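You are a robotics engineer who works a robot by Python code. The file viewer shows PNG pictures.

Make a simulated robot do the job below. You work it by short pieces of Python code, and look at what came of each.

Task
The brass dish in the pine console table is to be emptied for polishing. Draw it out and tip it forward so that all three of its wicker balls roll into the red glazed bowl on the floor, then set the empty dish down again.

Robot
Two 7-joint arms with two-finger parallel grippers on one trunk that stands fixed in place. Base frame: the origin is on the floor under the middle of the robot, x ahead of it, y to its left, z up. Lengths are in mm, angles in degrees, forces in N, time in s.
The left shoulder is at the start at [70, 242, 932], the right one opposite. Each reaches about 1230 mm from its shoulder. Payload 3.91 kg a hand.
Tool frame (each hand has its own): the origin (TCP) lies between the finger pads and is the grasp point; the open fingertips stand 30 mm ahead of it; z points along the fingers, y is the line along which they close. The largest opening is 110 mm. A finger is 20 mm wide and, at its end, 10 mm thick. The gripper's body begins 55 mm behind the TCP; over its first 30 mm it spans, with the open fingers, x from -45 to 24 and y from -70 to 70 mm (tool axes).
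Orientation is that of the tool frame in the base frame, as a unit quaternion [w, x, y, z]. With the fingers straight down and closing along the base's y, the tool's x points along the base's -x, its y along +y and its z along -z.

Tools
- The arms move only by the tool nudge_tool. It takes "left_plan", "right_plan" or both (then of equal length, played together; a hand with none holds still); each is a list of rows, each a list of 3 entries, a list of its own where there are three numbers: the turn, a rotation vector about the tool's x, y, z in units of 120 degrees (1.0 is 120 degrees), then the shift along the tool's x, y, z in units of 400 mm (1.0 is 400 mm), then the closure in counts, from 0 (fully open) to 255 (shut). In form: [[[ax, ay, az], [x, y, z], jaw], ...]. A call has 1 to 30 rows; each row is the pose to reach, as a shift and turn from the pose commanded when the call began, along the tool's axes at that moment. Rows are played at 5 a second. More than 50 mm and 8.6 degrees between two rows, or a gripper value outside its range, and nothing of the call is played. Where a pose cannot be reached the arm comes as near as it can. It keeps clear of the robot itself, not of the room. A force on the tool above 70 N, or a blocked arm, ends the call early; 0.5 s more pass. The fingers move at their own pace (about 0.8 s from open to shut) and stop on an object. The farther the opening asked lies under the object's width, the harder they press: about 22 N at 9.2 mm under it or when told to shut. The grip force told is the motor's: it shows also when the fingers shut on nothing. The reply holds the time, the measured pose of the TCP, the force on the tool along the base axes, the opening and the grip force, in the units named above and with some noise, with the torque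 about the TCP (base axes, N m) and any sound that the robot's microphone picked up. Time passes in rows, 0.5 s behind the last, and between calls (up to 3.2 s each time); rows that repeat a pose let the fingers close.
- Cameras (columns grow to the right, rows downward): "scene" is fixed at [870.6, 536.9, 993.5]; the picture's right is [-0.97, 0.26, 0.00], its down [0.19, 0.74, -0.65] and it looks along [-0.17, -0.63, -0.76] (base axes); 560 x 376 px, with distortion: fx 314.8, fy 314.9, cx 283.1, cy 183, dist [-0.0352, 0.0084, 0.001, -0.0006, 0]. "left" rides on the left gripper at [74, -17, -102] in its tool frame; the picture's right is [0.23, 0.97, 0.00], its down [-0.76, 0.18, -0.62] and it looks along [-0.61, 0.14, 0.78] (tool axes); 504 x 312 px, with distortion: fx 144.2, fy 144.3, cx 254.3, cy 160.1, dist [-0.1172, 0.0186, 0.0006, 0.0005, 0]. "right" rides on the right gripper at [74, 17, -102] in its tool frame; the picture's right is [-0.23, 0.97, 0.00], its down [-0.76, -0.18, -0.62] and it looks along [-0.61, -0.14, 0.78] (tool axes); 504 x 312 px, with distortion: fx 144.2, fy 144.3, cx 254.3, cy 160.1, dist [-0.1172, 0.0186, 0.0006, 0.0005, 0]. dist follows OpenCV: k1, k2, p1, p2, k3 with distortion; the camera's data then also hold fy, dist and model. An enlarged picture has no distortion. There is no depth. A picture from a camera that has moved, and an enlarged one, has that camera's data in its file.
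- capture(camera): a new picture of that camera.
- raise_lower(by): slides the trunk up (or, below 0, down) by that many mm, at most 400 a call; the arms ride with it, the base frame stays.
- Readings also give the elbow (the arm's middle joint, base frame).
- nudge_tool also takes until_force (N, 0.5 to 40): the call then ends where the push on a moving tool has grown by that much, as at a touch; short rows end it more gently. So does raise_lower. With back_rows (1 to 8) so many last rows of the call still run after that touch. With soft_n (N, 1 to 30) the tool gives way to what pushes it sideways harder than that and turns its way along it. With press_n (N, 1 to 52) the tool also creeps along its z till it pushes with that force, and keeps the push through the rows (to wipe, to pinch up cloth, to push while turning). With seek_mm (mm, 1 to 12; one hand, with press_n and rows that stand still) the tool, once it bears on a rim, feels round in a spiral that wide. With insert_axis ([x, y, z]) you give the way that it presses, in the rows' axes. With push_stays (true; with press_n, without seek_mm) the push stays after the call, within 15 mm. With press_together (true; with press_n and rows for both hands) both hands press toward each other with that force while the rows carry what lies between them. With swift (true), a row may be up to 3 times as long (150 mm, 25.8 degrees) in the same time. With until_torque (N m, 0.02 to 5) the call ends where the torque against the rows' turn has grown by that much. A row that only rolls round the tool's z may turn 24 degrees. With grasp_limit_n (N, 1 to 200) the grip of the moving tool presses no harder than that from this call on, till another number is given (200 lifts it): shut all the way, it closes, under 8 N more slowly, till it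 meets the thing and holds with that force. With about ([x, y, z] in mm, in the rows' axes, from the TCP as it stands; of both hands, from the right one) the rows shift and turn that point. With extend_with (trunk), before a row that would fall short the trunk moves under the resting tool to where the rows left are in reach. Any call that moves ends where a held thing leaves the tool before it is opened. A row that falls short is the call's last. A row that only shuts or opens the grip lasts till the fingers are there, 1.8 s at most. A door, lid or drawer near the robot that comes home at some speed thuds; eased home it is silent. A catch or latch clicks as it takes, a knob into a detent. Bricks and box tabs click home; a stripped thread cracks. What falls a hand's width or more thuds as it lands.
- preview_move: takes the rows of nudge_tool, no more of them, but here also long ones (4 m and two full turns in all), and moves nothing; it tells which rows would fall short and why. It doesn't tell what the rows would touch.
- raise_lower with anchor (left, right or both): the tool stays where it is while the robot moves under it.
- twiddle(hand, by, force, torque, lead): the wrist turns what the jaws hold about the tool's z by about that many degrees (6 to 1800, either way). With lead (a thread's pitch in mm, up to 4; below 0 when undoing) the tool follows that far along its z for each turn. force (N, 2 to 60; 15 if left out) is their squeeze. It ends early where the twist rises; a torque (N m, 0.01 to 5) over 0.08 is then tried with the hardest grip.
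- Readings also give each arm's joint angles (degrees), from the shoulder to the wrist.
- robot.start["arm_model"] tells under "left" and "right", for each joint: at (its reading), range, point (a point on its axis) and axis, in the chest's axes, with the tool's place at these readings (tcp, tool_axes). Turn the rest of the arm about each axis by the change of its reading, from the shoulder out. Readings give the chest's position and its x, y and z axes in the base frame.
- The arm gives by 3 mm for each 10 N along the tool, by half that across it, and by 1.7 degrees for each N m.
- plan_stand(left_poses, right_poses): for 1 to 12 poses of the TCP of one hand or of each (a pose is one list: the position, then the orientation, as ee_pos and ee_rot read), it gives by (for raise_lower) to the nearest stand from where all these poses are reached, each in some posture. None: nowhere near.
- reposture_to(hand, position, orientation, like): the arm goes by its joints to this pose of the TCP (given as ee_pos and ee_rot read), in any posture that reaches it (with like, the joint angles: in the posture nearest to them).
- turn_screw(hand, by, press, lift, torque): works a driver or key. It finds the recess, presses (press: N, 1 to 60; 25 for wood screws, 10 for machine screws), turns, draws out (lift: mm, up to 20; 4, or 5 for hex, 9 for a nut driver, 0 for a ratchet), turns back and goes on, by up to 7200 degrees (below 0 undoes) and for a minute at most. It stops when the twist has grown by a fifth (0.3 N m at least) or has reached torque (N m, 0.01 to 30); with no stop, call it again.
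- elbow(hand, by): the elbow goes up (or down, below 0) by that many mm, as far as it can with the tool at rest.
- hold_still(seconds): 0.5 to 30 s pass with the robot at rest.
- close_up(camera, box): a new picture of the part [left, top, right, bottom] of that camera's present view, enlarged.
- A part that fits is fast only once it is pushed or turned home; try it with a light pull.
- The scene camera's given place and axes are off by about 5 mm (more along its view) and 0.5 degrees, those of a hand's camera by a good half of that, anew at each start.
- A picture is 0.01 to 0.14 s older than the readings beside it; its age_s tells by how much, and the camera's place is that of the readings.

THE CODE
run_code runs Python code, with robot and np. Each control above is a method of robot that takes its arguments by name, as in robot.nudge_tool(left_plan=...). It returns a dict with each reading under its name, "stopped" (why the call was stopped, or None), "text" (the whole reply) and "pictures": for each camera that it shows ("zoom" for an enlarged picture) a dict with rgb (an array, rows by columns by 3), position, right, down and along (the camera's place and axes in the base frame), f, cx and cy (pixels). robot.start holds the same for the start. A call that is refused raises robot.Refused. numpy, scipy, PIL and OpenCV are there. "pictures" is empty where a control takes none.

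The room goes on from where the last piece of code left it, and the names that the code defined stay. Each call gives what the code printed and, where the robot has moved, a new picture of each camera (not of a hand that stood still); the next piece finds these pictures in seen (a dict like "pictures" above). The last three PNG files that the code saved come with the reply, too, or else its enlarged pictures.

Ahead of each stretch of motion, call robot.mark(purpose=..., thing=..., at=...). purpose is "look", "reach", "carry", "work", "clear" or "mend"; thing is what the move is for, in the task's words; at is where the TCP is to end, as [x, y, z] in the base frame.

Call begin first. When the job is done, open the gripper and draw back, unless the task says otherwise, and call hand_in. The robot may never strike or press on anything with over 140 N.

Request:
begin()

```text
The code runs in /workdir/runs/start0.
t: 0.0
left_ee_pos: [888.2, 203.4, 506.7]
left_ee_rot: [0.0, 0.0, 1.0, 0.002]
left_ft_force: [-1.0, -0.6, -0.5]
left_torque: [0.03, 0.0, 0.02]
left_width: 109.9
left_gripper_force: 0.0
left_joint angles: [36.2, -0.6, -3.3, 79.9, 1.7, -115.7, 3.8]
left_elbow: [419.3, 233.0, 516.9]
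right_ee_pos: [591.2, -363.8, 524.4]
right_ee_rot: [-0.002, -0.002, 1.0, 0.0]
right_ft_force: [-1.0, -0.2, -0.3]
right_torque: [0.0, 0.02, -0.01]
right_width: 110.0
right_gripper_force: 0.0
right_joint angles: [21.3, 57.3, -32.7, 122.2, 59.9, -99.5, 44.7]
right_elbow: [212.2, -686.4, 658.2]
trunk travel left (down, up): [-377.0, 563.0]
chest position: [8.1, -2.5, 930.9]
chest axes: [[1.0, 0.0002, -0.0083], [-0.0002, 1.0, 0.0029], [0.0083, -0.0029, 1.0]]
at 0 s; pictures: scene, right, left
```

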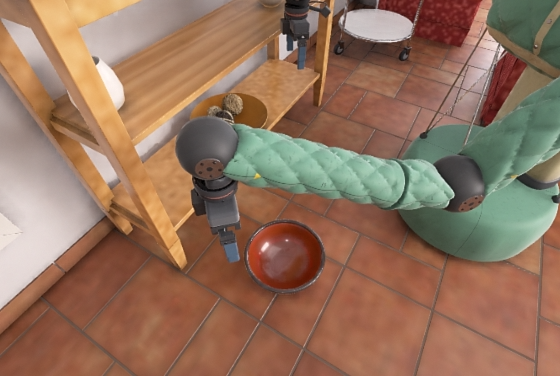

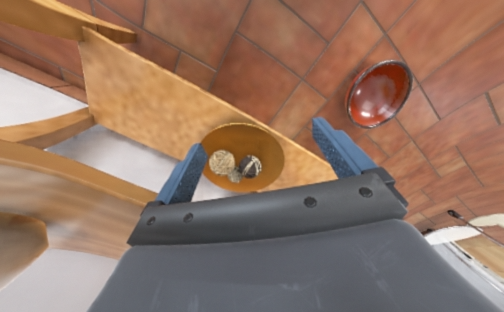

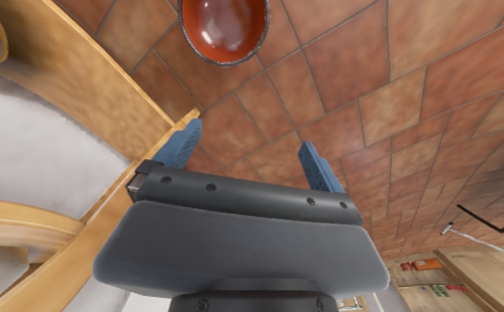

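```python
from PIL import Image
print(robot.start.keys())
for k,p in robot.start['pictures'].items():
    print(k,{a:b for a,b in p.items() if a!='rgb'})
print(robot.start['arm_model'])
r1=robot.close_up(camera='scene',box=[160,60,300,160])
r2=robot.close_up(camera='right',box=[180,100,310,210])
r3=robot.close_up(camera='scene',box=[220,200,350,310])
for r in (r1,r2,r3):
    p=r['pictures']['zoom'];print(p['rgb'].shape,{a:b for a,b in p.items() if a!='rgb'})
```

```text
dict_keys(['stopped', 'text', 't', 'left_ee_pos', 'left_ee_rot', 'left_ft_force', 'left_torque', 'left_width', 'left_gripper_force', 'left_joint angles', 'left_elbow', 'right_ee_pos', 'right_ee_rot', 'right_ft_force', 'right_torque', 'right_width', 'right_gripper_force', 'right_joint angles', 'right_elbow', 'trunk travel left (down, up)', 'chest position', 'chest axes', 'pictures', 'arm_model'])
scene {'position': array([870.6, 536.9, 993.5]), 'right': array([-0.9667,  0.2559,  0.    ]), 'down': array([ 0.1948,  0.7357, -0.6487]), 'along': array([-0.166 , -0.6271, -0.7611]), 'f': 314.8, 'cx': 283.1, 'cy': 183.0, 'fy': 314.9, 'dist': array([-0.0352,  0.0084,  0.001 , -0.0006,  0.    ]), 'model': 'radial', 'age_s': 0.076}
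right {'position': array([ 517.3, -346.1,  626.7]), 'right': array([0.2265, 0.974 , 0.001 ]), 'down': array([ 0.7624, -0.1779,  0.6222]), 'along': array([ 0.6063, -0.1402, -0.7829]), 'f': 144.2, 'cx': 254.3, 'cy': 160.1, 'fy': 144.3, 'dist': array([-0.1172,  0.0186,  0.0006,  0.0005,  0.    ]), 'model': 'radial', 'age_s': 0.034}
left {'position': array([815.7, 186.4, 608.9]), 'right': array([-0.2292,  0.9734,  0.0019]), 'down': array([0.7609, 0.178 , 0.624 ]), 'along': array([ 0.607 ,  0.1444, -0.7814]), 'f': 144.2, 'cx': 254.3, 'cy': 160.1, 'fy': 144.3, 'dist': array([-0.1172,  0.0186,  0.0006,  0.0005,  0.    ]), 'model': 'radial', 'age_s': 0.038}
{'left': {'at': [36.23, -0.64, -3.29, 79.9, 1.67, -115.68, 3.77], 'range': [[-66.0, 170.0], [-23.0, 147.0], [-147.0, 147.0], [2.0, 144.0], [-164.0, 164.0], [-115.0, 115.0], [-172.0, 172.0]], 'point': [[62.3, 158.6, 0.8], [62.3, 245.2, 0.5], [159.2, 243.0, -129.5], [415.2, 235.8, -410.8], [574.4, 226.6, -372.5], [877.3, 207.2, -220.5], [878.2, 206.9, -275.5]], 'axis': [[0.0, -1.0, 0.0029], [0.8017, 0.0017, 0.5977], [-0.5977, 0.0135, 0.8016], [-0.0526, -0.9984, -0.0224], [-0.8924, 0.0571, -0.4476], [-0.0657, -0.9978, 0.0036], [-0.0156, 0.0047, 0.9999]], 'slides': [False, False, False, False, False, False, False], 'tcp': [880.3, 206.3, -410.5], 'tool_axes': [[-0.9999, -0.0002, -0.0156], [-0.0001, 1.0, -0.0047], [0.0156, -0.0047, -0.9999]]}, 'right': {'at': [21.31, 57.34, -32.7, 122.18, 59.91, -99.47, 44.72], 'range': [[-66.0, 170.0], [-23.0, 147.0], [-147.0, 147.0], [2.0, 144.0], [-164.0, 164.0], [-115.0, 115.0], [-172.0, 172.0]], 'point': [[62.3, -153.2, 1.7], [62.3, -239.8, 1.9], [94.7, -376.6, -79.0], [205.8, -685.1, -271.8], [342.4, -594.7, -262.3], [579.2, -358.6, -204.0], [580.0, -358.9, -259.0]], 'axis': [[0.0, -1.0, 0.0029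], [-0.9286, -0.001, -0.3712], [0.2003, -0.8434, -0.4986], [0.2387, -0.4516, 0.8597], [0.6976, 0.6956, 0.1717], [0.7042, -0.7099, 0.0148], [0.0157, -0.0054, -0.9999]], 'slides': [False, False, False, False, False, False, False], 'tcp': [582.1, -359.6, -393.9], 'tool_axes': [[-0.9999, -0.001, -0.0157], [-0.0009, 1.0, -0.0054], [0.0157, -0.0054, -0.9999]]}}
(375, 560, 3) {'position': array([870.6, 536.9, 993.5]), 'right': array([-0.9667,  0.2559,  0.    ]), 'down': array([ 0.1948,  0.7357, -0.6487]), 'along': array([-0.166 , -0.6271, -0.7611]), 'f': 1166.3, 'cx': 478.8, 'cy': 460.6, 'age_s': 0.076}
(313, 504, 3) {'position': array([ 517.3, -346.1,  626.7]), 'right': array([0.2265, 0.974 , 0.001 ]), 'down': array([ 0.7624, -0.1779,  0.6222]), 'along': array([ 0.6063, -0.1402, -0.7829]), 'f': 389.3, 'cx': 279.7, 'cy': 171.4, 'age_s': 0.034}
(375, 560, 3) {'position': array([870.6, 536.9, 993.5]), 'right': array([-0.9667,  0.2559,  0.    ]), 'down': array([ 0.1948,  0.7357, -0.6487]), 'along': array([-0.166 , -0.6271, -0.7611]), 'f': 1067.4, 'cx': 273.1, 'cy': -57.8, 'age_s': 0.076}
at 0 s; pictures: 002_zoom.png, 003_zoom.png, 004_zoom.png
```

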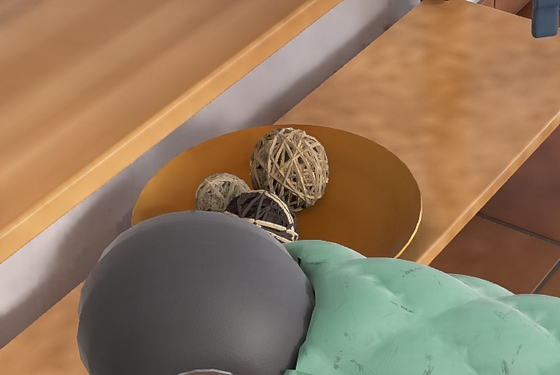

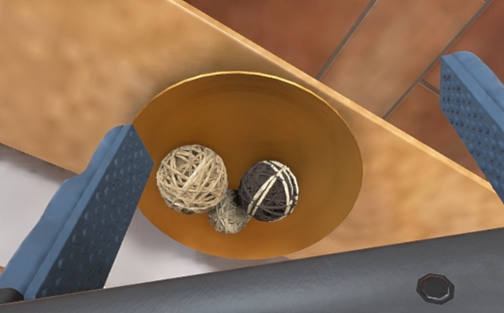

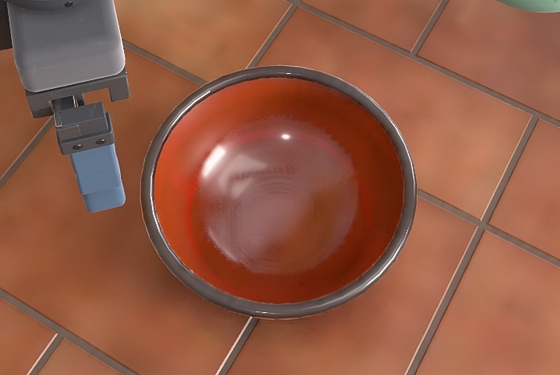

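```python
import cv2
from scipy.spatial.transform import Rotation as Rot
from scipy.optimize import least_squares
S0=robot.start['pictures']
Z={'s_dish':r1['pictures']['zoom'],'r_dish':r2['pictures']['zoom'],'s_bowl':r3['pictures']['zoom']}
def Kd(p):
    return np.array([[p['f'],0,p['cx']],[0,p.get('fy',p['f']),p['cy']],[0,0,1.]]), np.array(p.get('dist',np.zeros(5)),float)
def Rc(p): return np.array([p['right'],p['down'],p['along']]).T
def ray(p,uv):
    K,d=Kd(p)
    q=cv2.undistortPointsIter(np.array(uv,float).reshape(-1,1,2),K,d,None,None,(3,100,1e-9)).reshape(-1,2)
    v=np.c_[q,np.ones(len(q))]@Rc(p).T
    v/=np.linalg.norm(v,axis=1)[:,None]
    return v if np.ndim(uv)>1 else v[0]
def proj(p,X):
    K,d=Kd(p); X=np.array(X,float)
    c=(X.reshape(-1,3)-p['position'])@Rc(p)
    o=cv2.projectPoints(c,np.zeros(3),np.zeros(3),K,d)[0].reshape(-1,2)
    return o if X.ndim>1 else o[0]
def onz(p,uv,z):
    v=ray(p,uv); o=p['position']
    if v.ndim>1: return o+v*((z-o[2])/v[:,2])[:,None]
    return o+v*(z-o[2])/v[2]
def tri(*obs):
    A=np.zeros((3,3));b=np.zeros(3)
    for p,uv in obs:
        v=ray(p,uv);M=np.eye(3)-np.outer(v,v);A+=M;b+=M@p['position']
    X=np.linalg.solve(A,b)
    return X,[np.linalg.norm(np.cross(X-p['position'],ray(p,uv))) for p,uv in obs]
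def save(p,name,s=2):
    im=Image.fromarray(p['rgb'] if isinstance(p,dict) else p);im.resize((int(im.width*s),int(im.height*s)),Image.LANCZOS).save(name)
save(S0['scene'],'a.png',2.5);save(S0['right'],'b.png',2.5);save(S0['left'],'c.png',2.5)
```

```text
at 0 s; pictures: a.png, b.png, c.png
```

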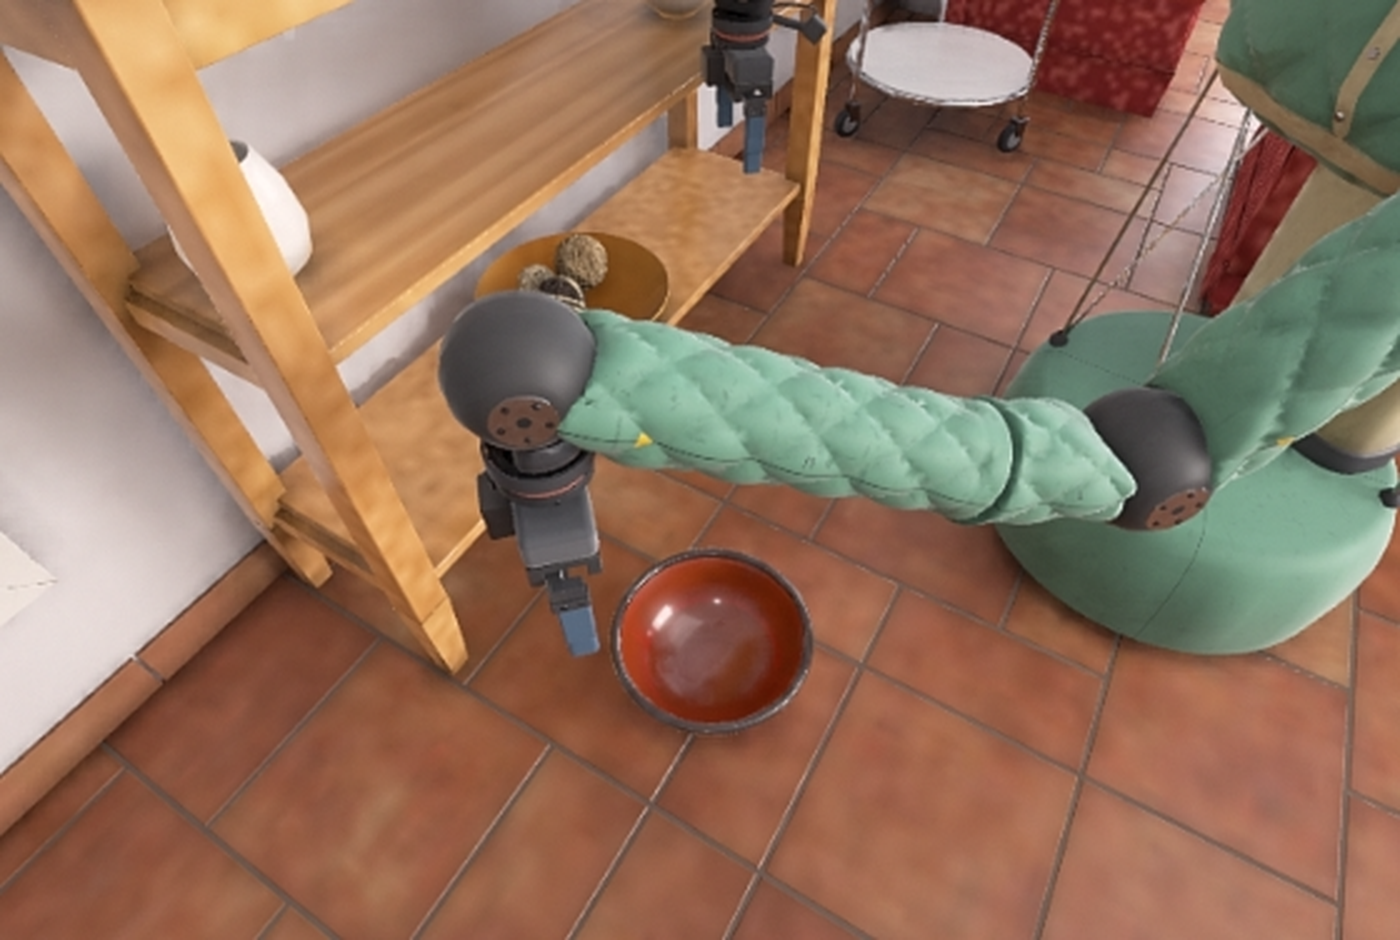

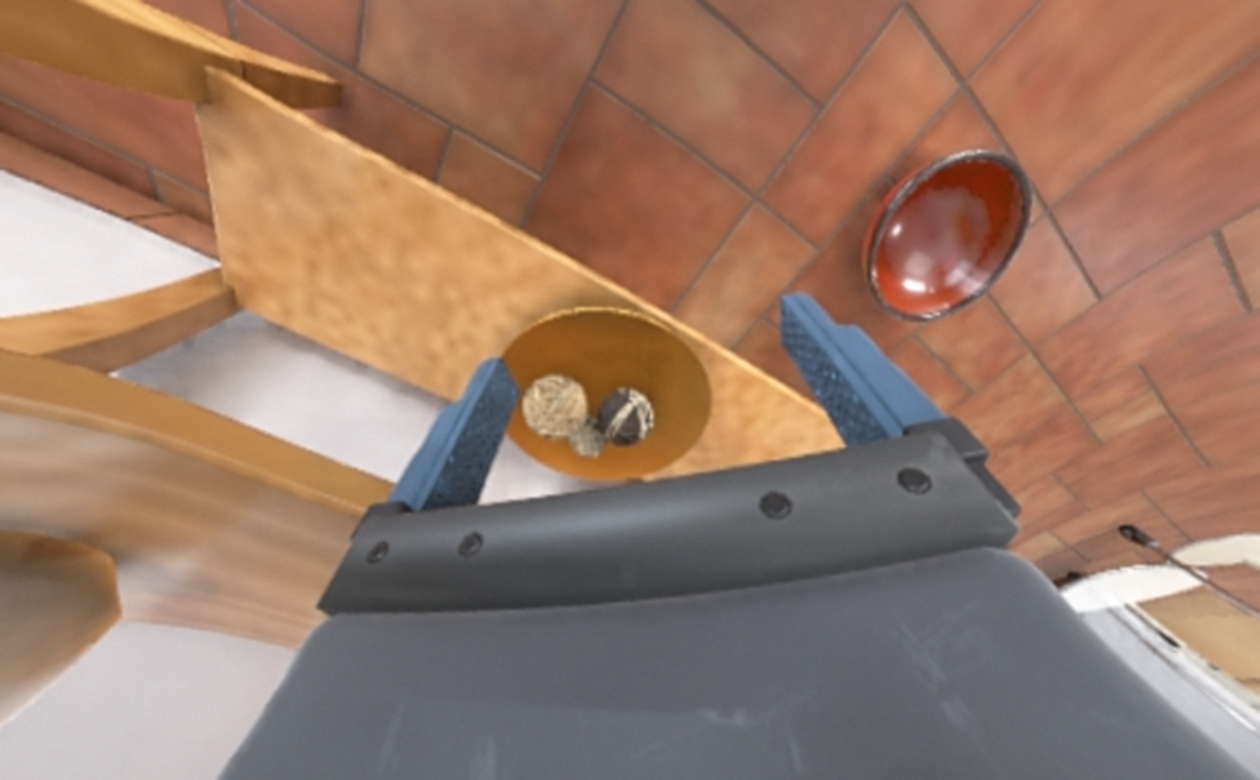

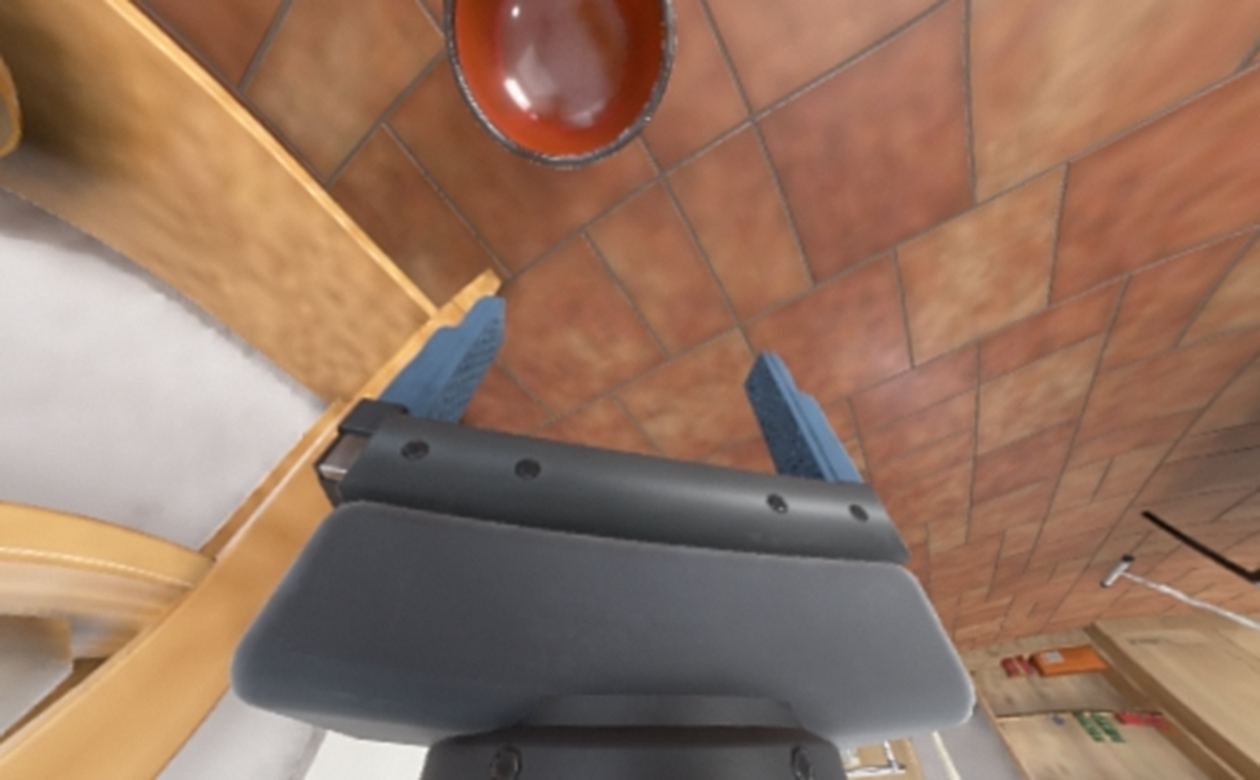

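```python
def circ_fit(obs,x0):
    def res(x):
        o=[]
        for p,uvs in obs:
            P=onz(p,uvs,x[2]); o+=list(np.hypot(P[:,0]-x[0],P[:,1]-x[1])-x[3])
        return np.array(o)
    r=least_squares(res,x0);return r.x,np.round(r.fun,1)
sd=[(132,220),(140,192),(165,163),(200,143),(240,129),(290,124),(340,129),(380,144),(408,168),(421,195),(421,220),(412,240),(398,256)]
rd=[(135,120),(160,93),(190,77),(230,71),(270,74),(310,88),(340,112),(358,145),(363,175),(355,205),(335,232),(300,252),(260,260),(220,257),(185,245),(155,224)]
print(circ_fit([(Z['s_dish'],sd),(Z['r_dish'],rd)],[800,-400,250,130]))
sb=[(140,195),(148,150),(175,108),(215,79),(275,65),(330,73),(375,100),(405,140),(417,190),(408,240),(378,283),(330,311),(275,319),(220,308),(175,278),(148,235)]
rb=np.array([(865,265),(875,225),(900,185),(935,162),(975,150),(1010,157),(1031,190),(1025,235),(1000,275),(965,305),(925,321),(885,308)])/2.5-.3
lb=np.array([(444,20),(452,70),(480,125),(520,155),(565,168),(610,155),(650,118),(672,65),(676,20)])/2.5-.3
print(circ_fit([(Z['s_bowl'],sb),(S0['right'],rb),(S0['left'],lb)],[700,0,100,130]))
print('balls',tri((Z['s_dish'],(289,168)),(Z['r_dish'],(191,179))),tri((Z['s_dish'],(223,201)),(Z['r_dish'],(230,212))),tri((Z['s_dish'],(260,226)),(Z['r_dish'],(269,190))))
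s=lambda u,v:(u/2.5-.3,v/2.5-.3)
print('shelf corner far front',tri((S0['scene'],s(798,185)),(S0['right'],s(208,67))))
print('leg far foot',onz(S0['scene'],s(797,266),0),onz(S0['right'],s(341,104),0),onz(S0['right'],s(341,85),0))
print('leg near foot',onz(S0['scene'],s(452,675),0),onz(S0['scene'],s(468,657),0),onz(S0['left'],s(490,268),0),onz(S0['left'],s(502,283),0))
```

```text
(array([ 820.4199725 , -461.82419065,  247.37017489,  150.87173151]), array([-2.9, -1.2,  0.6, -0.2,  1.5, -0.2, -0.2, -1. , -2.6, -2.5, -1.4,
       -1.4, -2.3,  0.4,  1.7,  3. ,  1.7,  2.2,  2.8,  1.6, -1.5, -1.3,
       -1. ,  1.6,  2.1,  1.8,  1. , -0.2, -2.1]))
(array([741.8930041 ,  83.82218343,  99.39998144, 128.97788769]), array([ 2. ,  1.9,  1.7,  1.8,  0.6,  0.2, -2. , -4.1, -5. , -3.9, -2.3,
       -1.7, -1.1,  0.9,  2.1,  1.9, -1. ,  1.2,  6. ,  2.4,  3.4,  4.8,
        5.3,  5.1,  0.5, -3.7, -3.5, -8.8, -3.6, -1.9,  1.8,  1.2,  3.9,
        1. , -1.4, -3.2, -2.8]))
balls (array([ 798.46792973, -526.6614971 ,  247.05317192]), [np.float64(0.6622163018291035), np.float64(0.6622163018290507)]) (array([ 873.53550377, -499.78738286,  238.02339027]), [np.float64(0.6086071499511272), np.float64(0.6086071499506672)]) (array([ 841.20464526, -436.05069309,  246.07130724]), [np.float64(1.9896329528341674), np.float64(1.9896329528340364)])
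shelf corner far front (array([ 348.8302077 , -744.29552434,  191.37619326]), [np.float64(4.798342370361487), np.float64(4.798342370361291)])
leg far foot [ 337.94833741 -747.59466018    0.        ] [ 354.87701606 -757.88717639    0.        ] [ 335.31905548 -743.14343142    0.        ]
leg near foot [1.08661869e+03 8.92650588e-01 1.13686838e-13] [1063.8506557   -20.41411832    0.        ] [1061.53316683  -13.17295737    0.        ] [1084.63060111    8.34730318    0.        ]
at 0 s; pictures: none, as the robot has not moved
```

```python
def cu(cam,box,name=None,s=2):
    p=robot.close_up(camera=cam,box=box)['pictures']['zoom']
    if name: save(p,name,s)
    return p
Z['l1']=cu('left',[0,0,100,90],'a.png')
Z['r1']=cu('right',[195,115,295,200],'b.png')
Z['s1']=cu('scene',[185,80,280,143],'c.png')
```

```text
at 0 s; pictures: a.png, b.png, c.png
```

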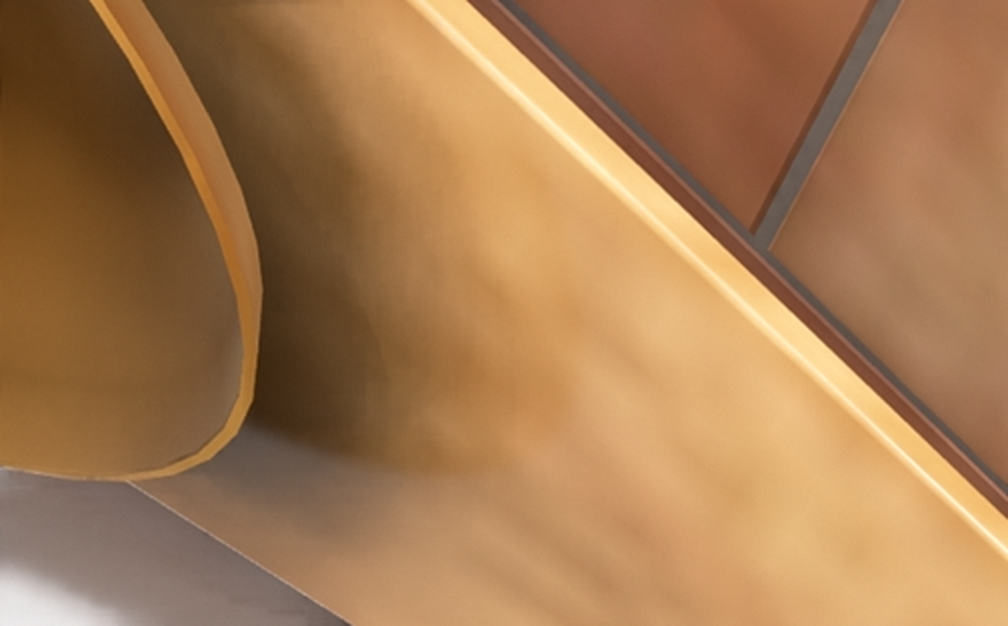

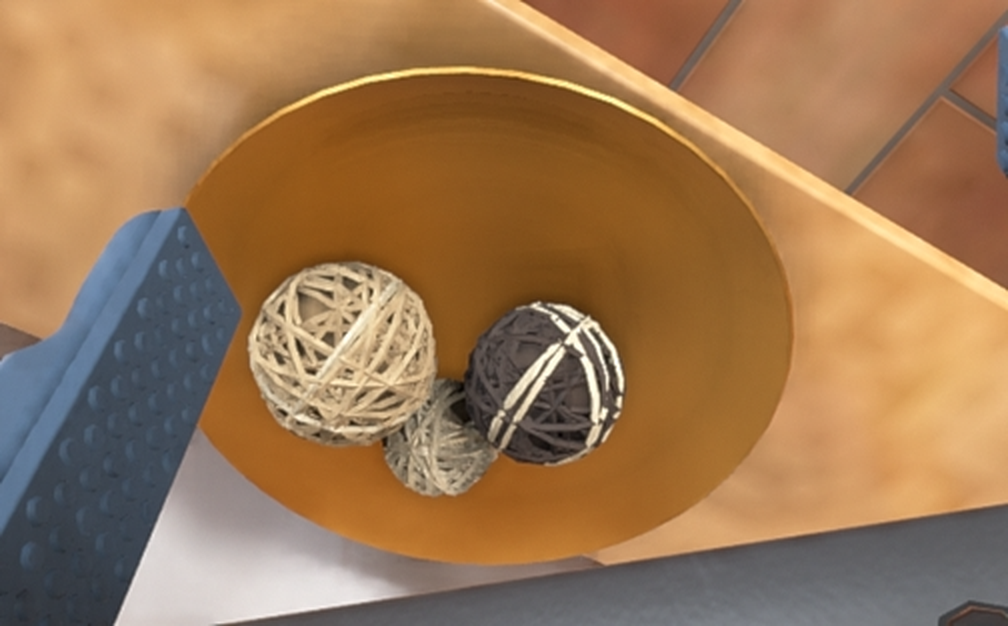

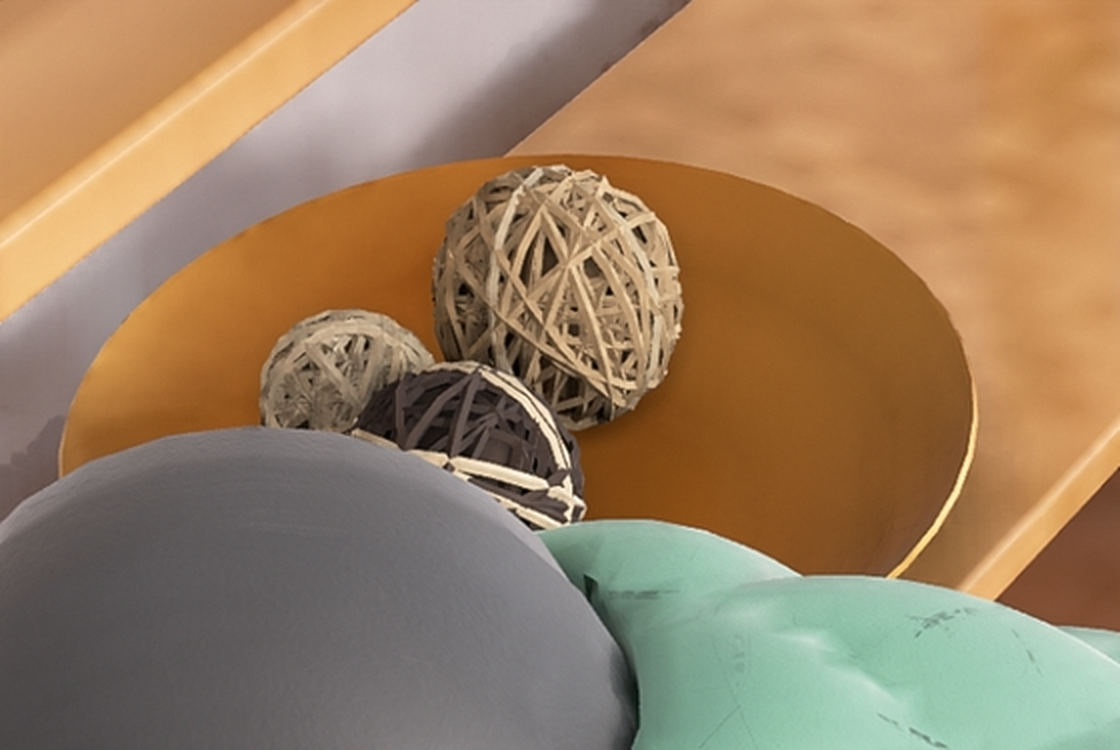

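```python
h=lambda L:np.array(L,float)/2-.25
r1pts=h([(190,195),(240,137),(300,100),(370,75),(440,66),(520,70),(600,92),(660,120),(720,168),(765,232),(790,300),(792,350),(775,410),(735,470),(680,517),(600,550),(500,565),(400,552),(320,527),(250,482),(205,435)])
s1pts=h([(59,470),(65,420),(95,360),(150,295),(240,235),(340,188),(440,163),(560,153),(660,160),(760,182),(850,222),(920,280),(965,345),(979,410),(970,470),(940,530),(900,573)])
l1pts=h([(20,472),(80,478),(130,480),(185,471),(232,440),(252,400)])
print(circ_fit([(Z['r1'],r1pts),(Z['s1'],s1pts)],[800,-400,250,130]))
print(circ_fit([(Z['r1'],r1pts),(Z['s1'],s1pts),(Z['l1'],l1pts)],[800,-400,250,130]))
for nm,pts in [('inner',[(92,0),(130,70),(175,145),(215,225),(238,300),(240,390)]),('outer',[(140,0),(175,55),(210,120),(240,190),(260,260),(258,350)])]:
    P=onz(Z['l1'],h(pts),247);print(nm,np.round(P),np.round(np.hypot(P[:,0]-820,P[:,1]+462),1))
print(Z['l1']['f'])
# console frame: u along, w inward
U=np.array([1,1,0])/2**.5;W=np.array([1,-1,0])/2**.5
def line_fit(obs,x0):
    def res(x):
        o=[]
        for p,uvs in obs:
            P=onz(p,np.array(uvs),x[2]); a=np.radians(x[1]); o+=list((P[:,0]-820)*np.sin(a)-(P[:,1]+462)*np.cos(a)-x[0])
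        return np.array(o)
    r=least_squares(res,x0);return r.x,np.round(r.fun,1)
print('bottom front top edge',line_fit([(Z['l1'],h([(415,0),(1008,555)])),(Z['r1'],h([(490,0),(1008,295)])),(Z['s1'],h([(968,590),(1120,432)])),(S0['right'],[s(208,67)]),(S0['scene'],[s(798,185)])],[-130,45,190]))
print('bottom back edge',line_fit([(Z['l1'],h([(130,483),(350,624)])),(Z['r1'],h([(0,322),(598,562)])),(Z['s1'],h([(505,155),(692,0)]))],[130,45,190]))
print('mid front top',line_fit([(Z['s1'],h([(0,245),(335,0)])),(S0['scene'],[s(335,350),s(695,75)]),(S0['right'],[s(0,392),s(200,450),s(350,505)]),(S0['left'],[s(0,550),s(190,583)])],[-130,45,500]))
print('mid front bottom',line_fit([(Z['s1'],h([(0,322),(418,0)])),(S0['right'],[s(0,350),s(200,407),s(390,483)]),(S0['left'],[s(0,503),s(200,553)])],[-130,45,500]))
```

```text
(array([ 820.16249655, -463.89348696,  245.64968287,  150.92239297]), array([ 0. ,  1. ,  1.2,  1.8,  1.8,  2.1,  1.6,  1.8,  1. , -0.5, -0. ,
        0.2, -0.3, -0. ,  1.7,  0.9,  1.3, -0.7,  1.6,  0.8,  0.2, -2. ,
       -1.3, -1.7, -0.8, -1.4,  1.3,  1.6,  0.9, -0.1, -0.5, -1.5, -3. ,
       -2.2, -1.8, -1.5, -1.2, -2.2]))
(array([ 821.67395033, -464.6996492 ,  243.60069709,  152.25647648]), array([-0.7,  0.4,  0.5,  1.2,  1.2,  1.5,  1.1,  1.3,  0.5, -0.9, -0.4,
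       -0.2, -0.6, -0.3,  1.4,  0.5,  0.9, -1.2,  1. ,  0.1, -0.5, -4.4,
       -3.3, -3.2, -1.7, -1.5,  1.8,  2.5,  2.2,  1.5,  1.1,  0. , -1.8,
       -1.4, -1.5, -1.7, -2. , -3.4,  0.2,  0.1,  1.1,  2.2,  3. ,  3.3]))
inner [[ 832. -308.  247.]
 [ 845. -311.  247.]
 [ 860. -313.  247.]
 [ 879. -318.  247.]
 [ 898. -328.  247.]
 [ 926. -349.  247.]] [154.7 153.3 154.4 155.5 155.5 155. ]
outer [[ 829. -295.  247.]
 [ 839. -295.  247.]
 [ 852. -298.  247.]
 [ 867. -303.  247.]
 [ 885. -312.  247.]
 [ 912. -333.  247.]] [167.4 167.7 167.2 165.9 163.8 158.4]
396.1
bottom front top edge (array([-149.14602318,   45.50657635,  213.15451382]), array([-0.3,  0.1,  2. , -0.9,  0.6, -1.1, -1.1,  0.6]))
bottom back edge (array([156.60249084,  45.06790319, 187.754476  ]), array([-0.2,  0.2,  0.6, -0. , -0.4, -0.2]))
mid front top (array([-127.54444324,   46.34986156,  540.20914242]), array([ 0.7, -3.6,  3.4, -4.6, -1.8,  3.6,  3.9,  1.3, -2.8]))
mid front bottom (array([-129.13512916,   46.30652277,  525.21129281]), array([ 1.3, -1.8, -0.4, -0.8,  1.8,  0.7, -0.9]))
at 0 s; pictures: none, as the robot has not moved
```

```python
from scipy.spatial.transform import Slerp
from scipy.interpolate import CubicSpline, PchipInterpolator
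ZZ=np.array([0,0,1.])
def q2R(q): return Rot.from_quat([q[1],q[2],q[3],q[0]])
def R2q(R): q=R.as_quat(); return [q[3],q[0],q[1],q[2]]
def hd(az): a=np.radians(az); return np.array([np.cos(a),np.sin(a),0])
def toolR(az,pitch):
    H=hd(az);p=np.radians(pitch)
    z=np.cos(p)*H-np.sin(p)*ZZ; y=-(np.sin(p)*H+np.cos(p)*ZZ)
    return Rot.from_matrix(np.array([np.cross(y,z),y,z]).T)
cmd={'p':np.array(robot.start['right_ee_pos']),'R':q2R(robot.start['right_ee_rot'])}
def jaw(mm): return float(np.clip(255*(1-mm/110),0,255))
def rows(poses,base=None):
    b=base or cmd
    return [[list(map(float,np.degrees((b['R'].inv()*R).as_rotvec())/120)),list(map(float,b['R'].inv().apply(p-b['p'])/400)),int(round(j))] for p,R,j in poses]
def steps(poses):
    P=[(cmd['p'],cmd['R'],0)]+list(poses)
    return max(np.linalg.norm(a[0]-b[0]) for a,b in zip(P,P[1:])),max(np.degrees((a[1].inv()*b[1]).magnitude()) for a,b in zip(P,P[1:]))
def show(r):
    for k in ['t','stopped','right_ee_pos','right_ee_rot','right_ft_force','right_torque','right_width','right_gripper_force','right_joint angles','right_elbow','chest position']: print(k,r.get(k))
    for l in r['text'].splitlines():
        if 'sound' in l.lower() or 'heard' in l.lower(): print(l)
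def play(poses,**kw):
    r=robot.nudge_tool(right_plan=rows(poses),**kw)
    if r['stopped']: cmd['p']=np.array(r['right_ee_pos']);cmd['R']=q2R(r['right_ee_rot'])
    else: cmd['p']=np.array(poses[-1][0]);cmd['R']=poses[-1][1]
    show(r);return r
D0=np.array([820.5,-464,0.])
def uwz(P): P=np.array(P)-D0; return np.stack([P@U,P@W,P@ZZ],-1)
def cons(u,w,z): return D0+u*U+w*W+z*ZZ
ease=lambda t:t*t*(3-2*t)
pre=cons(0,-215,275);Rpre=toolR(-45,32)
sl=Slerp([0,1],Rot.concatenate([cmd['R'],Rpre]))
N=15;plan=[]
for i in range(1,N+1):
    t=ease(i/N)
    plan.append((cmd['p']*(1-t)+pre*t-W*25*np.sin(np.pi*t),sl(t),jaw(110-66*min(1,i/8))))
print(steps(plan))
body=np.array([[x,y,z] for x in(-45,24) for y in(-70,70) for z in (-55,-140)]+[[x,y,30] for x in(-10,10) for y in(-65,65)])
for p,R,j in [(cmd['p'],cmd['R'],0)]+plan[1::2]:
    B=uwz(p+R.apply(body));k=B[:,1].argmax();print(np.round(uwz(p)),np.round(B[k]))
print(robot.preview_move(right_plan=rows(plan))['text'])
print('base',onz(S0['scene'],np.array([s(1000,540),s(1060,610),s(1130,642),s(1220,655),s(1330,620)]),0))
```

```text
(np.float64(26.579630015881442), np.float64(7.202533548590159))
[ -91. -233.  524.] [-108. -151.  664.]
[ -87. -236.  512.] [-100. -156.  571.]
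[ -75. -243.  481.] [ -79. -171.  549.]
[ -59. -249.  437.] [ -85. -182.  432.]
[ -41. -248.  387.] [ -57. -178.  397.]
[ -24. -238.  340.] [ -29. -170.  363.]
[  -9. -225.  301.] [  -6. -161.  334.]
[  -1. -216.  278.] [   8. -156.  317.]
every row is in reach
base [[ 264.28795621   -8.67757791    0.        ]
 [ 239.30298367  123.561889      0.        ]
 [ 170.59064561  194.56154424    0.        ]
 [  59.79055349  245.35733926    0.        ]
 [-132.47853721  241.42676595    0.        ]]
at 0 s; pictures: scene
```

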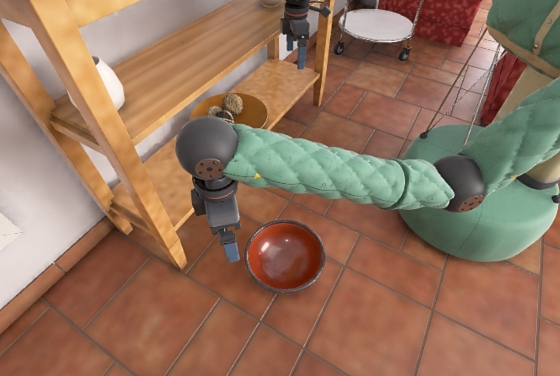

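```python
AM=robot.start['arm_model']['right']
chestP=np.array(robot.start['chest position']);chestR=np.array(robot.start['chest axes']).T
def fk(q):
    R=np.eye(3);t=np.zeros(3);pts=[]
    for i in range(7):
        a=np.array(AM['axis'][i]);a=a/np.linalg.norm(a);pt=np.array(AM['point'][i])
        pts.append(R@pt+t)
        Ri=Rot.from_rotvec(a*np.radians(q[i]-AM['at'][i])).as_matrix()
        t=t+R@(pt-Ri@pt);R=R@Ri
    return chestP+chestR@(R@np.array(AM['tcp'])+t),Rot.from_matrix(chestR@R@np.array(AM['tool_axes']).T),chestP+np.array(pts)@chestR.T
lo,hi=np.array(AM['range']).T
def ik(p,R,q0):
    def res(q):
        a,b,_=fk(q);return np.r_[a-p,300*(b*R.inv()).as_rotvec(),0.05*(q-q0)]
    r=least_squares(res,np.clip(q0,lo+.1,hi-.1),bounds=(lo,hi));return r.x,np.linalg.norm(r.fun[:6])
q=np.array(robot.start['right_joint angles']);print(fk(q)[0])
def lin(a,b,n):
    sl=Slerp([0,1],Rot.concatenate([a[1],b[1]]));return [(a[0]+(b[0]-a[0])*i/n,sl(i/n),b[2]) for i in range(1,n+1)]
Bc=np.array([742,84,0.])
keys=[plan[-1],(cons(0,-135,235),Rpre,255),(np.array([520,-230,270.]),toolR(-15,32),255),(Bc-hd(30)*330+ZZ*230,toolR(30,32),255),(Bc-hd(30)*200+ZZ*350,toolR(30,92),255),(Bc-hd(30)*130+ZZ*385,toolR(30,107),255)]
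allp=list(plan)
for a,b in zip(keys,keys[1:]): allp+=lin(a,b,6)
for i,(p,R,j) in enumerate(allp):
    q,e=ik(p,R,q)
    if i%3==2: print(i,np.round(q),round(e,1),'elbow',np.round(fk(q)[2][3]),'w',np.round(uwz(fk(q)[2][3])[1]),'wrist',np.round(fk(q)[2][5]))
print(robot.preview_move(right_plan=rows(keys))['text'])
```

```text
[ 586.83732509 -360.42028989  531.04595822]
2 [  22.   55.  -38.  121.   52. -100.   41.] 0.0 elbow [ 222. -675.  642.] w -274.0 wrist [ 586. -334.  687.]
5 [  25.   52.  -49.  119.   32. -100.   36.] 0.0 elbow [ 242. -650.  618.] w -278.0 wrist [ 570. -271.  614.]
8 [ 27.  47. -62. 112.  10. -97.  29.] 0.0 elbow [ 265. -619.  593.] w -284.0 wrist [ 556. -220.  512.]
11 [ 29.  44. -72. 103.  -6. -93.  25.] 0.0 elbow [ 285. -591.  576.] w -289.0 wrist [ 554. -201.  417.]
14 [ 30.  42. -75.  98. -13. -91.  24.] 0.0 elbow [ 293. -579.  569.] w -292.0 wrist [ 555. -198.  376.]
17 [ 31.  42. -75.  93. -12. -86.  24.] 0.0 elbow [ 299. -577.  572.] w -289.0 wrist [ 583. -226.  356.]
20 [ 32.  41. -75.  87. -12. -81.  24.] 0.0 elbow [ 307. -573.  573.] w -286.0 wrist [ 611. -255.  336.]
23 [ 28.  46. -81. 102. -20. -81.  22.] 0.0 elbow [ 266. -608.  582.] w -290.0 wrist [ 483. -219.  353.]
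26 [ 25.  49. -87. 113. -30. -80.  19.] 0.0 elbow [ 238. -623.  584.] w -299.0 wrist [ 364. -188.  371.]
29 [ 28.  47. -95. 113. -38. -65.  13.] 0.0 elbow [ 251. -614.  581.] w -297.0 wrist [ 328. -176.  351.]
32 [  31.   45. -101.  111.  -43.  -50.    8.] 0.0 elbow [ 277. -596.  576.] w -291.0 wrist [ 317. -161.  331.]
35 [  52.   39. -107.  116.   14.  -59.  -17.] 0.0 elbow [ 413. -555.  650.] w -224.0 wrist [435. -93. 458.]
38 [  63.   30. -104.  107.   60.  -74.  -35.] 0.0 elbow [ 502. -480.  705.] w -214.0 wrist [575. -13. 540.]
41 [  65.   26. -102.  101.   70.  -79.  -40.] 0.0 elbow [ 524. -446.  715.] w -223.0 wrist [626.  17. 555.]
44 [  67.   22. -100.   94.   79.  -85.  -45.] 0.0 elbow [ 542. -409.  722.] w -236.0 wrist [678.  47. 567.]
every row is in reach
at 0 s; pictures: scene
```

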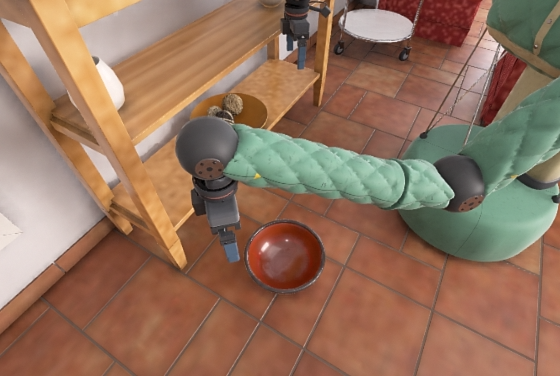

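```python
robot.mark(purpose='reach',thing='brass dish',at=list(map(float,pre)))
r=play(plan)
```

```text
t 4.1
stopped None
right_ee_pos [668.3, -311.1, 277.5]
right_ee_rot [0.186, -0.333, 0.808, -0.449]
right_ft_force [0.1, 0.1, 0.5]
right_torque [0.0, -0.02, 0.0]
right_width 44.2
right_gripper_force 0.0
right_joint angles [29.9, 42.3, -74.5, 99.1, -13.8, -91.4, 23.5]
right_elbow [291.2, -578.3, 571.6]
chest position [7.8, -1.5, 933.1]
at 4 s; pictures: scene, right
```

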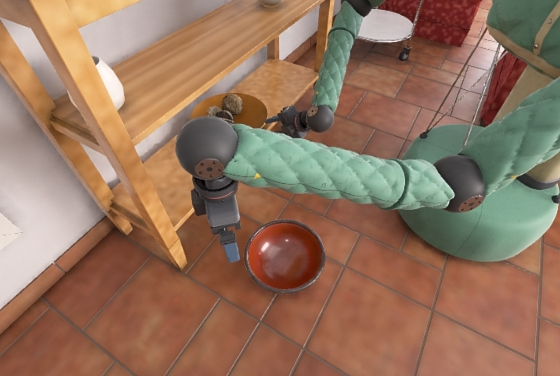

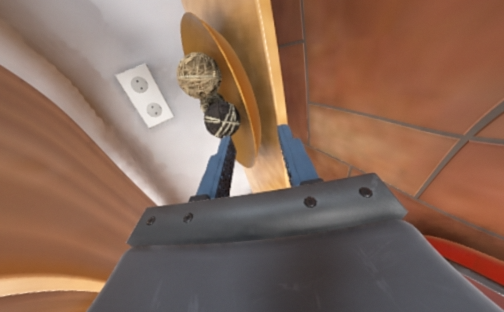

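```python
S1=dict(seen)
Z['r2']=cu('right',[130,0,330,200],'a.png',2.5)
Z['r3']=cu('right',[170,0,290,85],'b.png',2.5)
Z['r4']=cu('right',[190,85,310,180],'c.png',2.5)
print({a:b for a,b in Z['r2'].items() if a!='rgb'})
```

```text
{'position': array([ 549.2, -296.7,  316.6]), 'right': array([-0.2004,  0.5257, -0.8268]), 'down': array([0.2311, 0.8454, 0.4816]), 'along': array([ 0.9521, -0.0946, -0.2908]), 'f': 186.8, 'cx': 292.3, 'cy': 255.2, 'age_s': 0.017}
at 4 s; pictures: a.png, b.png, c.png
```

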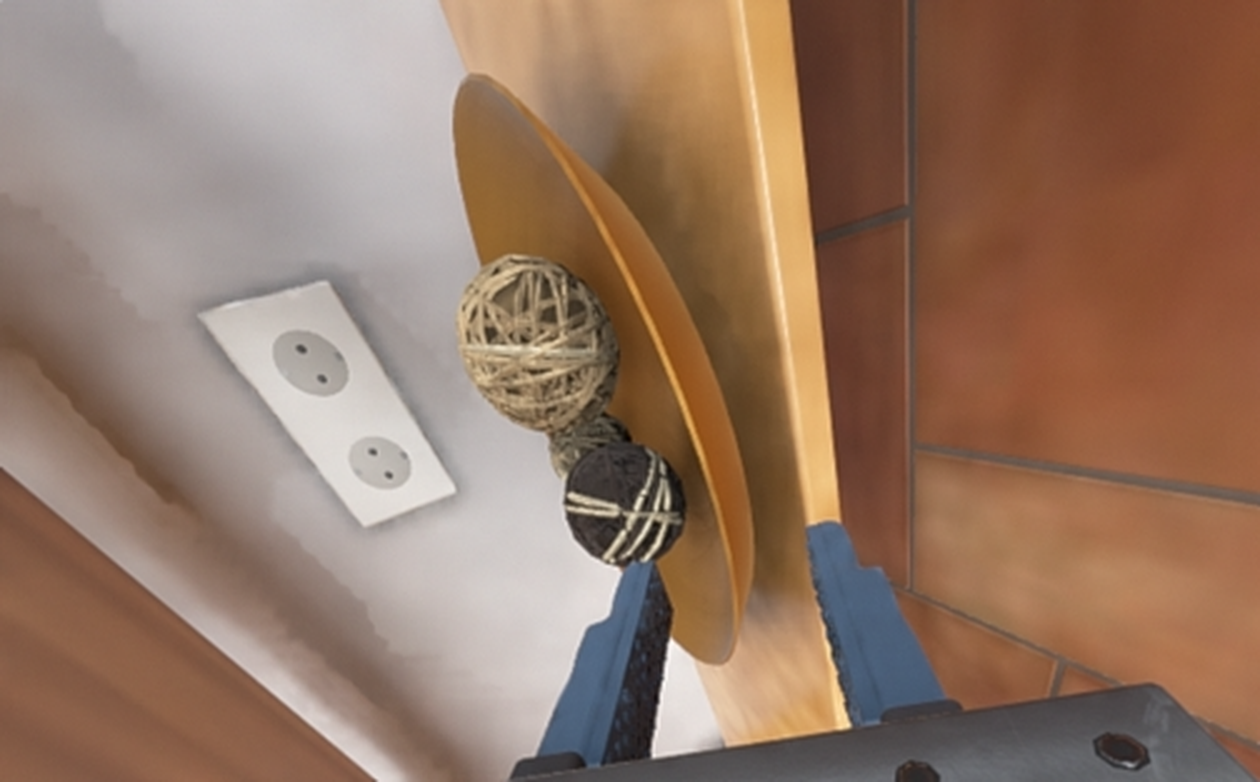

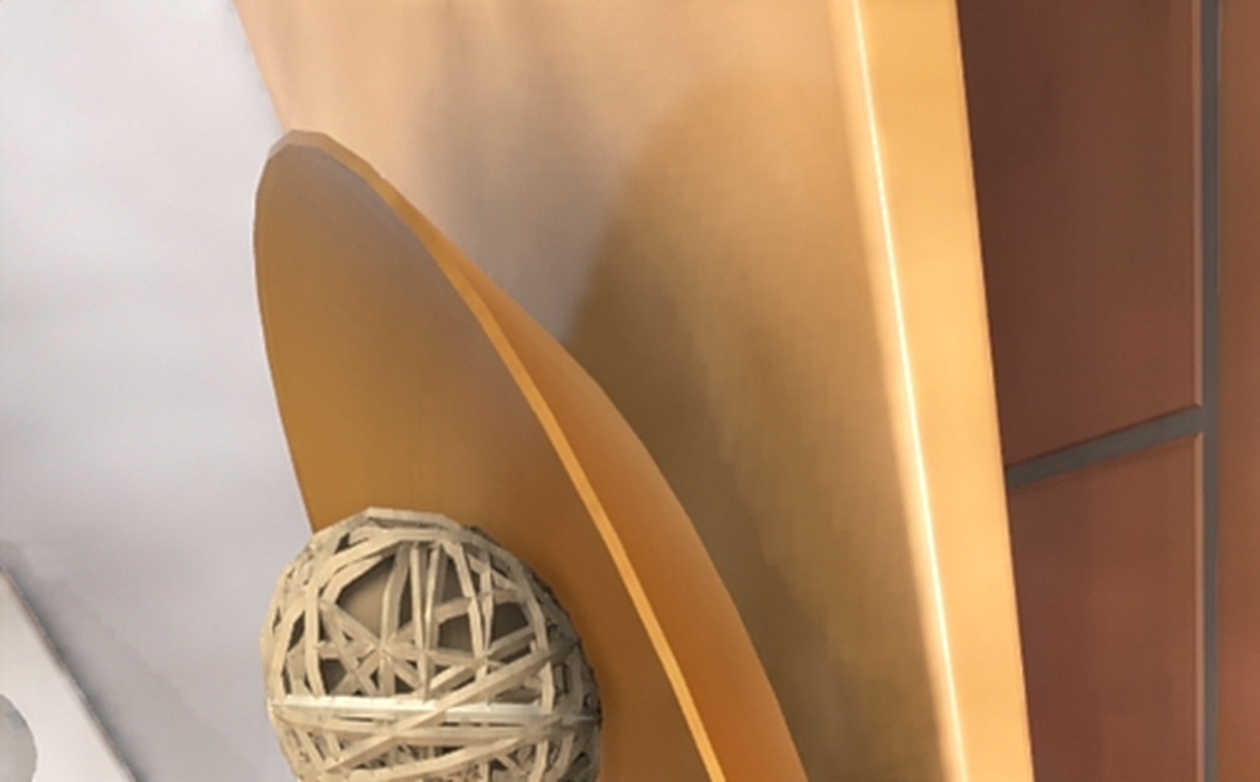

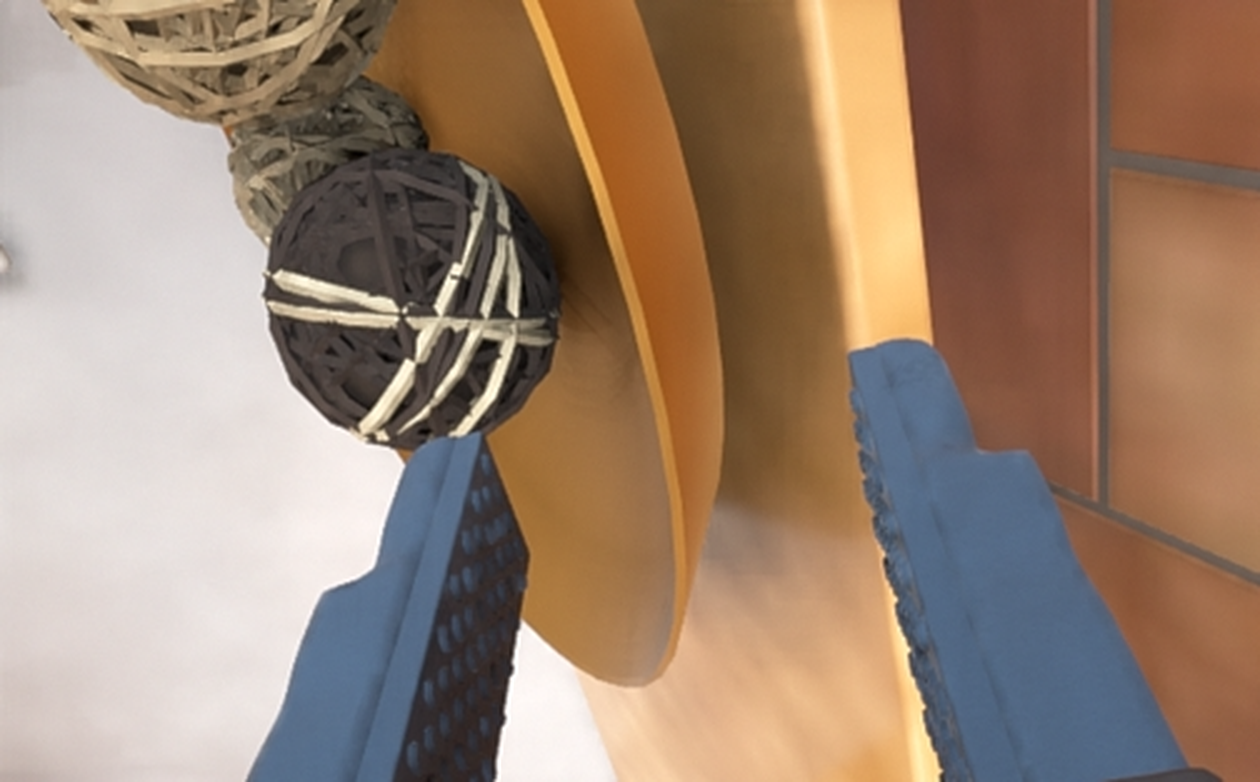

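```python
g=lambda L:np.array(L,float)/2.5-.3
rim3=g([(310,520),(290,440),(268,345),(254,250),(260,185),(278,143),(298,131),(330,137),(375,172),(440,243),(495,322),(560,430),(620,545),(675,660),(724,775)])
rim4=g([(541,0),(575,90),(610,205),(645,340),(672,450),(686,550),(685,620),(670,665),(640,687),(590,675),(550,645)])
def circ_fit2(obs,x0):
    th=np.linspace(0,2*np.pi,3600)
    def res(x):
        C=np.c_[x[0]+x[3]*np.cos(th),x[1]+x[3]*np.sin(th),np.full(len(th),x[2])];o=[]
        for p,uvs in obs:
            V=C-p['position'];d=np.linalg.norm(V,axis=1);V/=d[:,None]
            for v,P in zip(ray(p,uvs),onz(p,uvs,x[2])):
                e=np.linalg.norm(np.cross(V,v),axis=1);k=e.argmin();o.append(e[k]*d[k]*np.sign(np.hypot(*(P[:2]-x[:2]))-x[3])/(1+d[k]/500))
        return np.array(o)
    r=least_squares(res,x0,diff_step=1e-3);return r.x,np.round(r.fun,1)
for obs in ([(Z['r1'],r1pts),(Z['r3'],rim3),(Z['r4'],rim4),(Z['s1'],s1pts),(Z['l1'],l1pts)],[(Z['r1'],r1pts),(Z['r3'],rim3),(Z['r4'],rim4)]):
    DX,e=circ_fit2(obs,[820,-464,246,151]);print(DX,e)
print('front top',line_fit([(Z['r1'],h([(497,0),(1008,292)])),(Z['r3'],g([(857,0),(962,780)])),(Z['r4'],g([(820,0),(860,340)]))],[-130,45,190]))
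print('front bottom',line_fit([(Z['r1'],h([(522,0),(1008,280)])),(Z['r3'],g([(957,0),(1031,780)])),(Z['r4'],g([(900,0),(933,340)]))],[-130,45,190]))
print('back',line_fit([(Z['r1'],h([(0,322),(598,562)])),(Z['r3'],g([(235,0),(283,130)])),(Z['r4'],g([(580,680),(616,780)]))],[130,45,190]))
import matplotlib; matplotlib.use('Agg'); import matplotlib.pyplot as plt
```

```text
[ 821.05756683 -466.06015204  243.15227071  153.44454197] [-1.7 -1.  -0.9 -0.4 -0.3  0.  -0.   0.3  0.1 -0.5 -0.1  0.1 -0.   0.1
  0.6  0.2  0.2 -0.6 -0.1 -0.6 -1.   1.   0.7  0.9  1.3  1.   1.1  1.2
  1.   0.5  0.4  0.2  0.2  0.1  0.2  0.3  0.4  0.4  0.  -0.4 -0.1  0.2
  0.3 -0.  -0.3 -0.   0.1 -1.4 -1.  -0.9 -0.5 -0.5  0.   0.1  0.  -0.1
 -0.2 -0.4 -0.8 -0.8 -0.9 -0.8 -0.8 -1.  -0.1 -0.1  0.3  0.8  1.   1. ]
[ 820.29177574 -465.89974721  243.59968473  153.3204204 ] [-1.8 -1.3 -1.1 -0.6 -0.5 -0.2 -0.2  0.1 -0.1 -0.6 -0.1  0.1  0.   0.2
  0.7  0.3  0.3 -0.5 -0.1 -0.5 -1.   0.8  0.5  0.6  1.   0.7  0.8  0.9
  0.8  0.4  0.4  0.3  0.2  0.2  0.3  0.4  0.6  0.6  0.1 -0.3  0.1  0.3
  0.4  0.1 -0.4 -0.2 -0. ]
front top (array([-143.58855824,   45.76273221,  195.9931722 ]), array([ 0.8, -0.8, -1.3,  0.4, -0.9,  1.8]))
front bottom (array([-142.99455238,   45.8864532 ,  178.92478307]), array([ 0.5, -0.5, -1.1,  0.9, -0.3,  0.5]))
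back (array([147.11319057,  45.46000912, 197.01510898]), array([-1. ,  1. , -0.6,  1.6, -3. ,  1.9]))
Traceback (most recent call last):
  File "code10", line 20, in <module>
    import matplotlib; matplotlib.use('Agg'); import matplotlib.pyplot as plt
    ^^^^^^^^^^^^^^^^^
ModuleNotFoundError: No module named 'matplotlib'
at 4 s; pictures: none, as the robot has not moved
```

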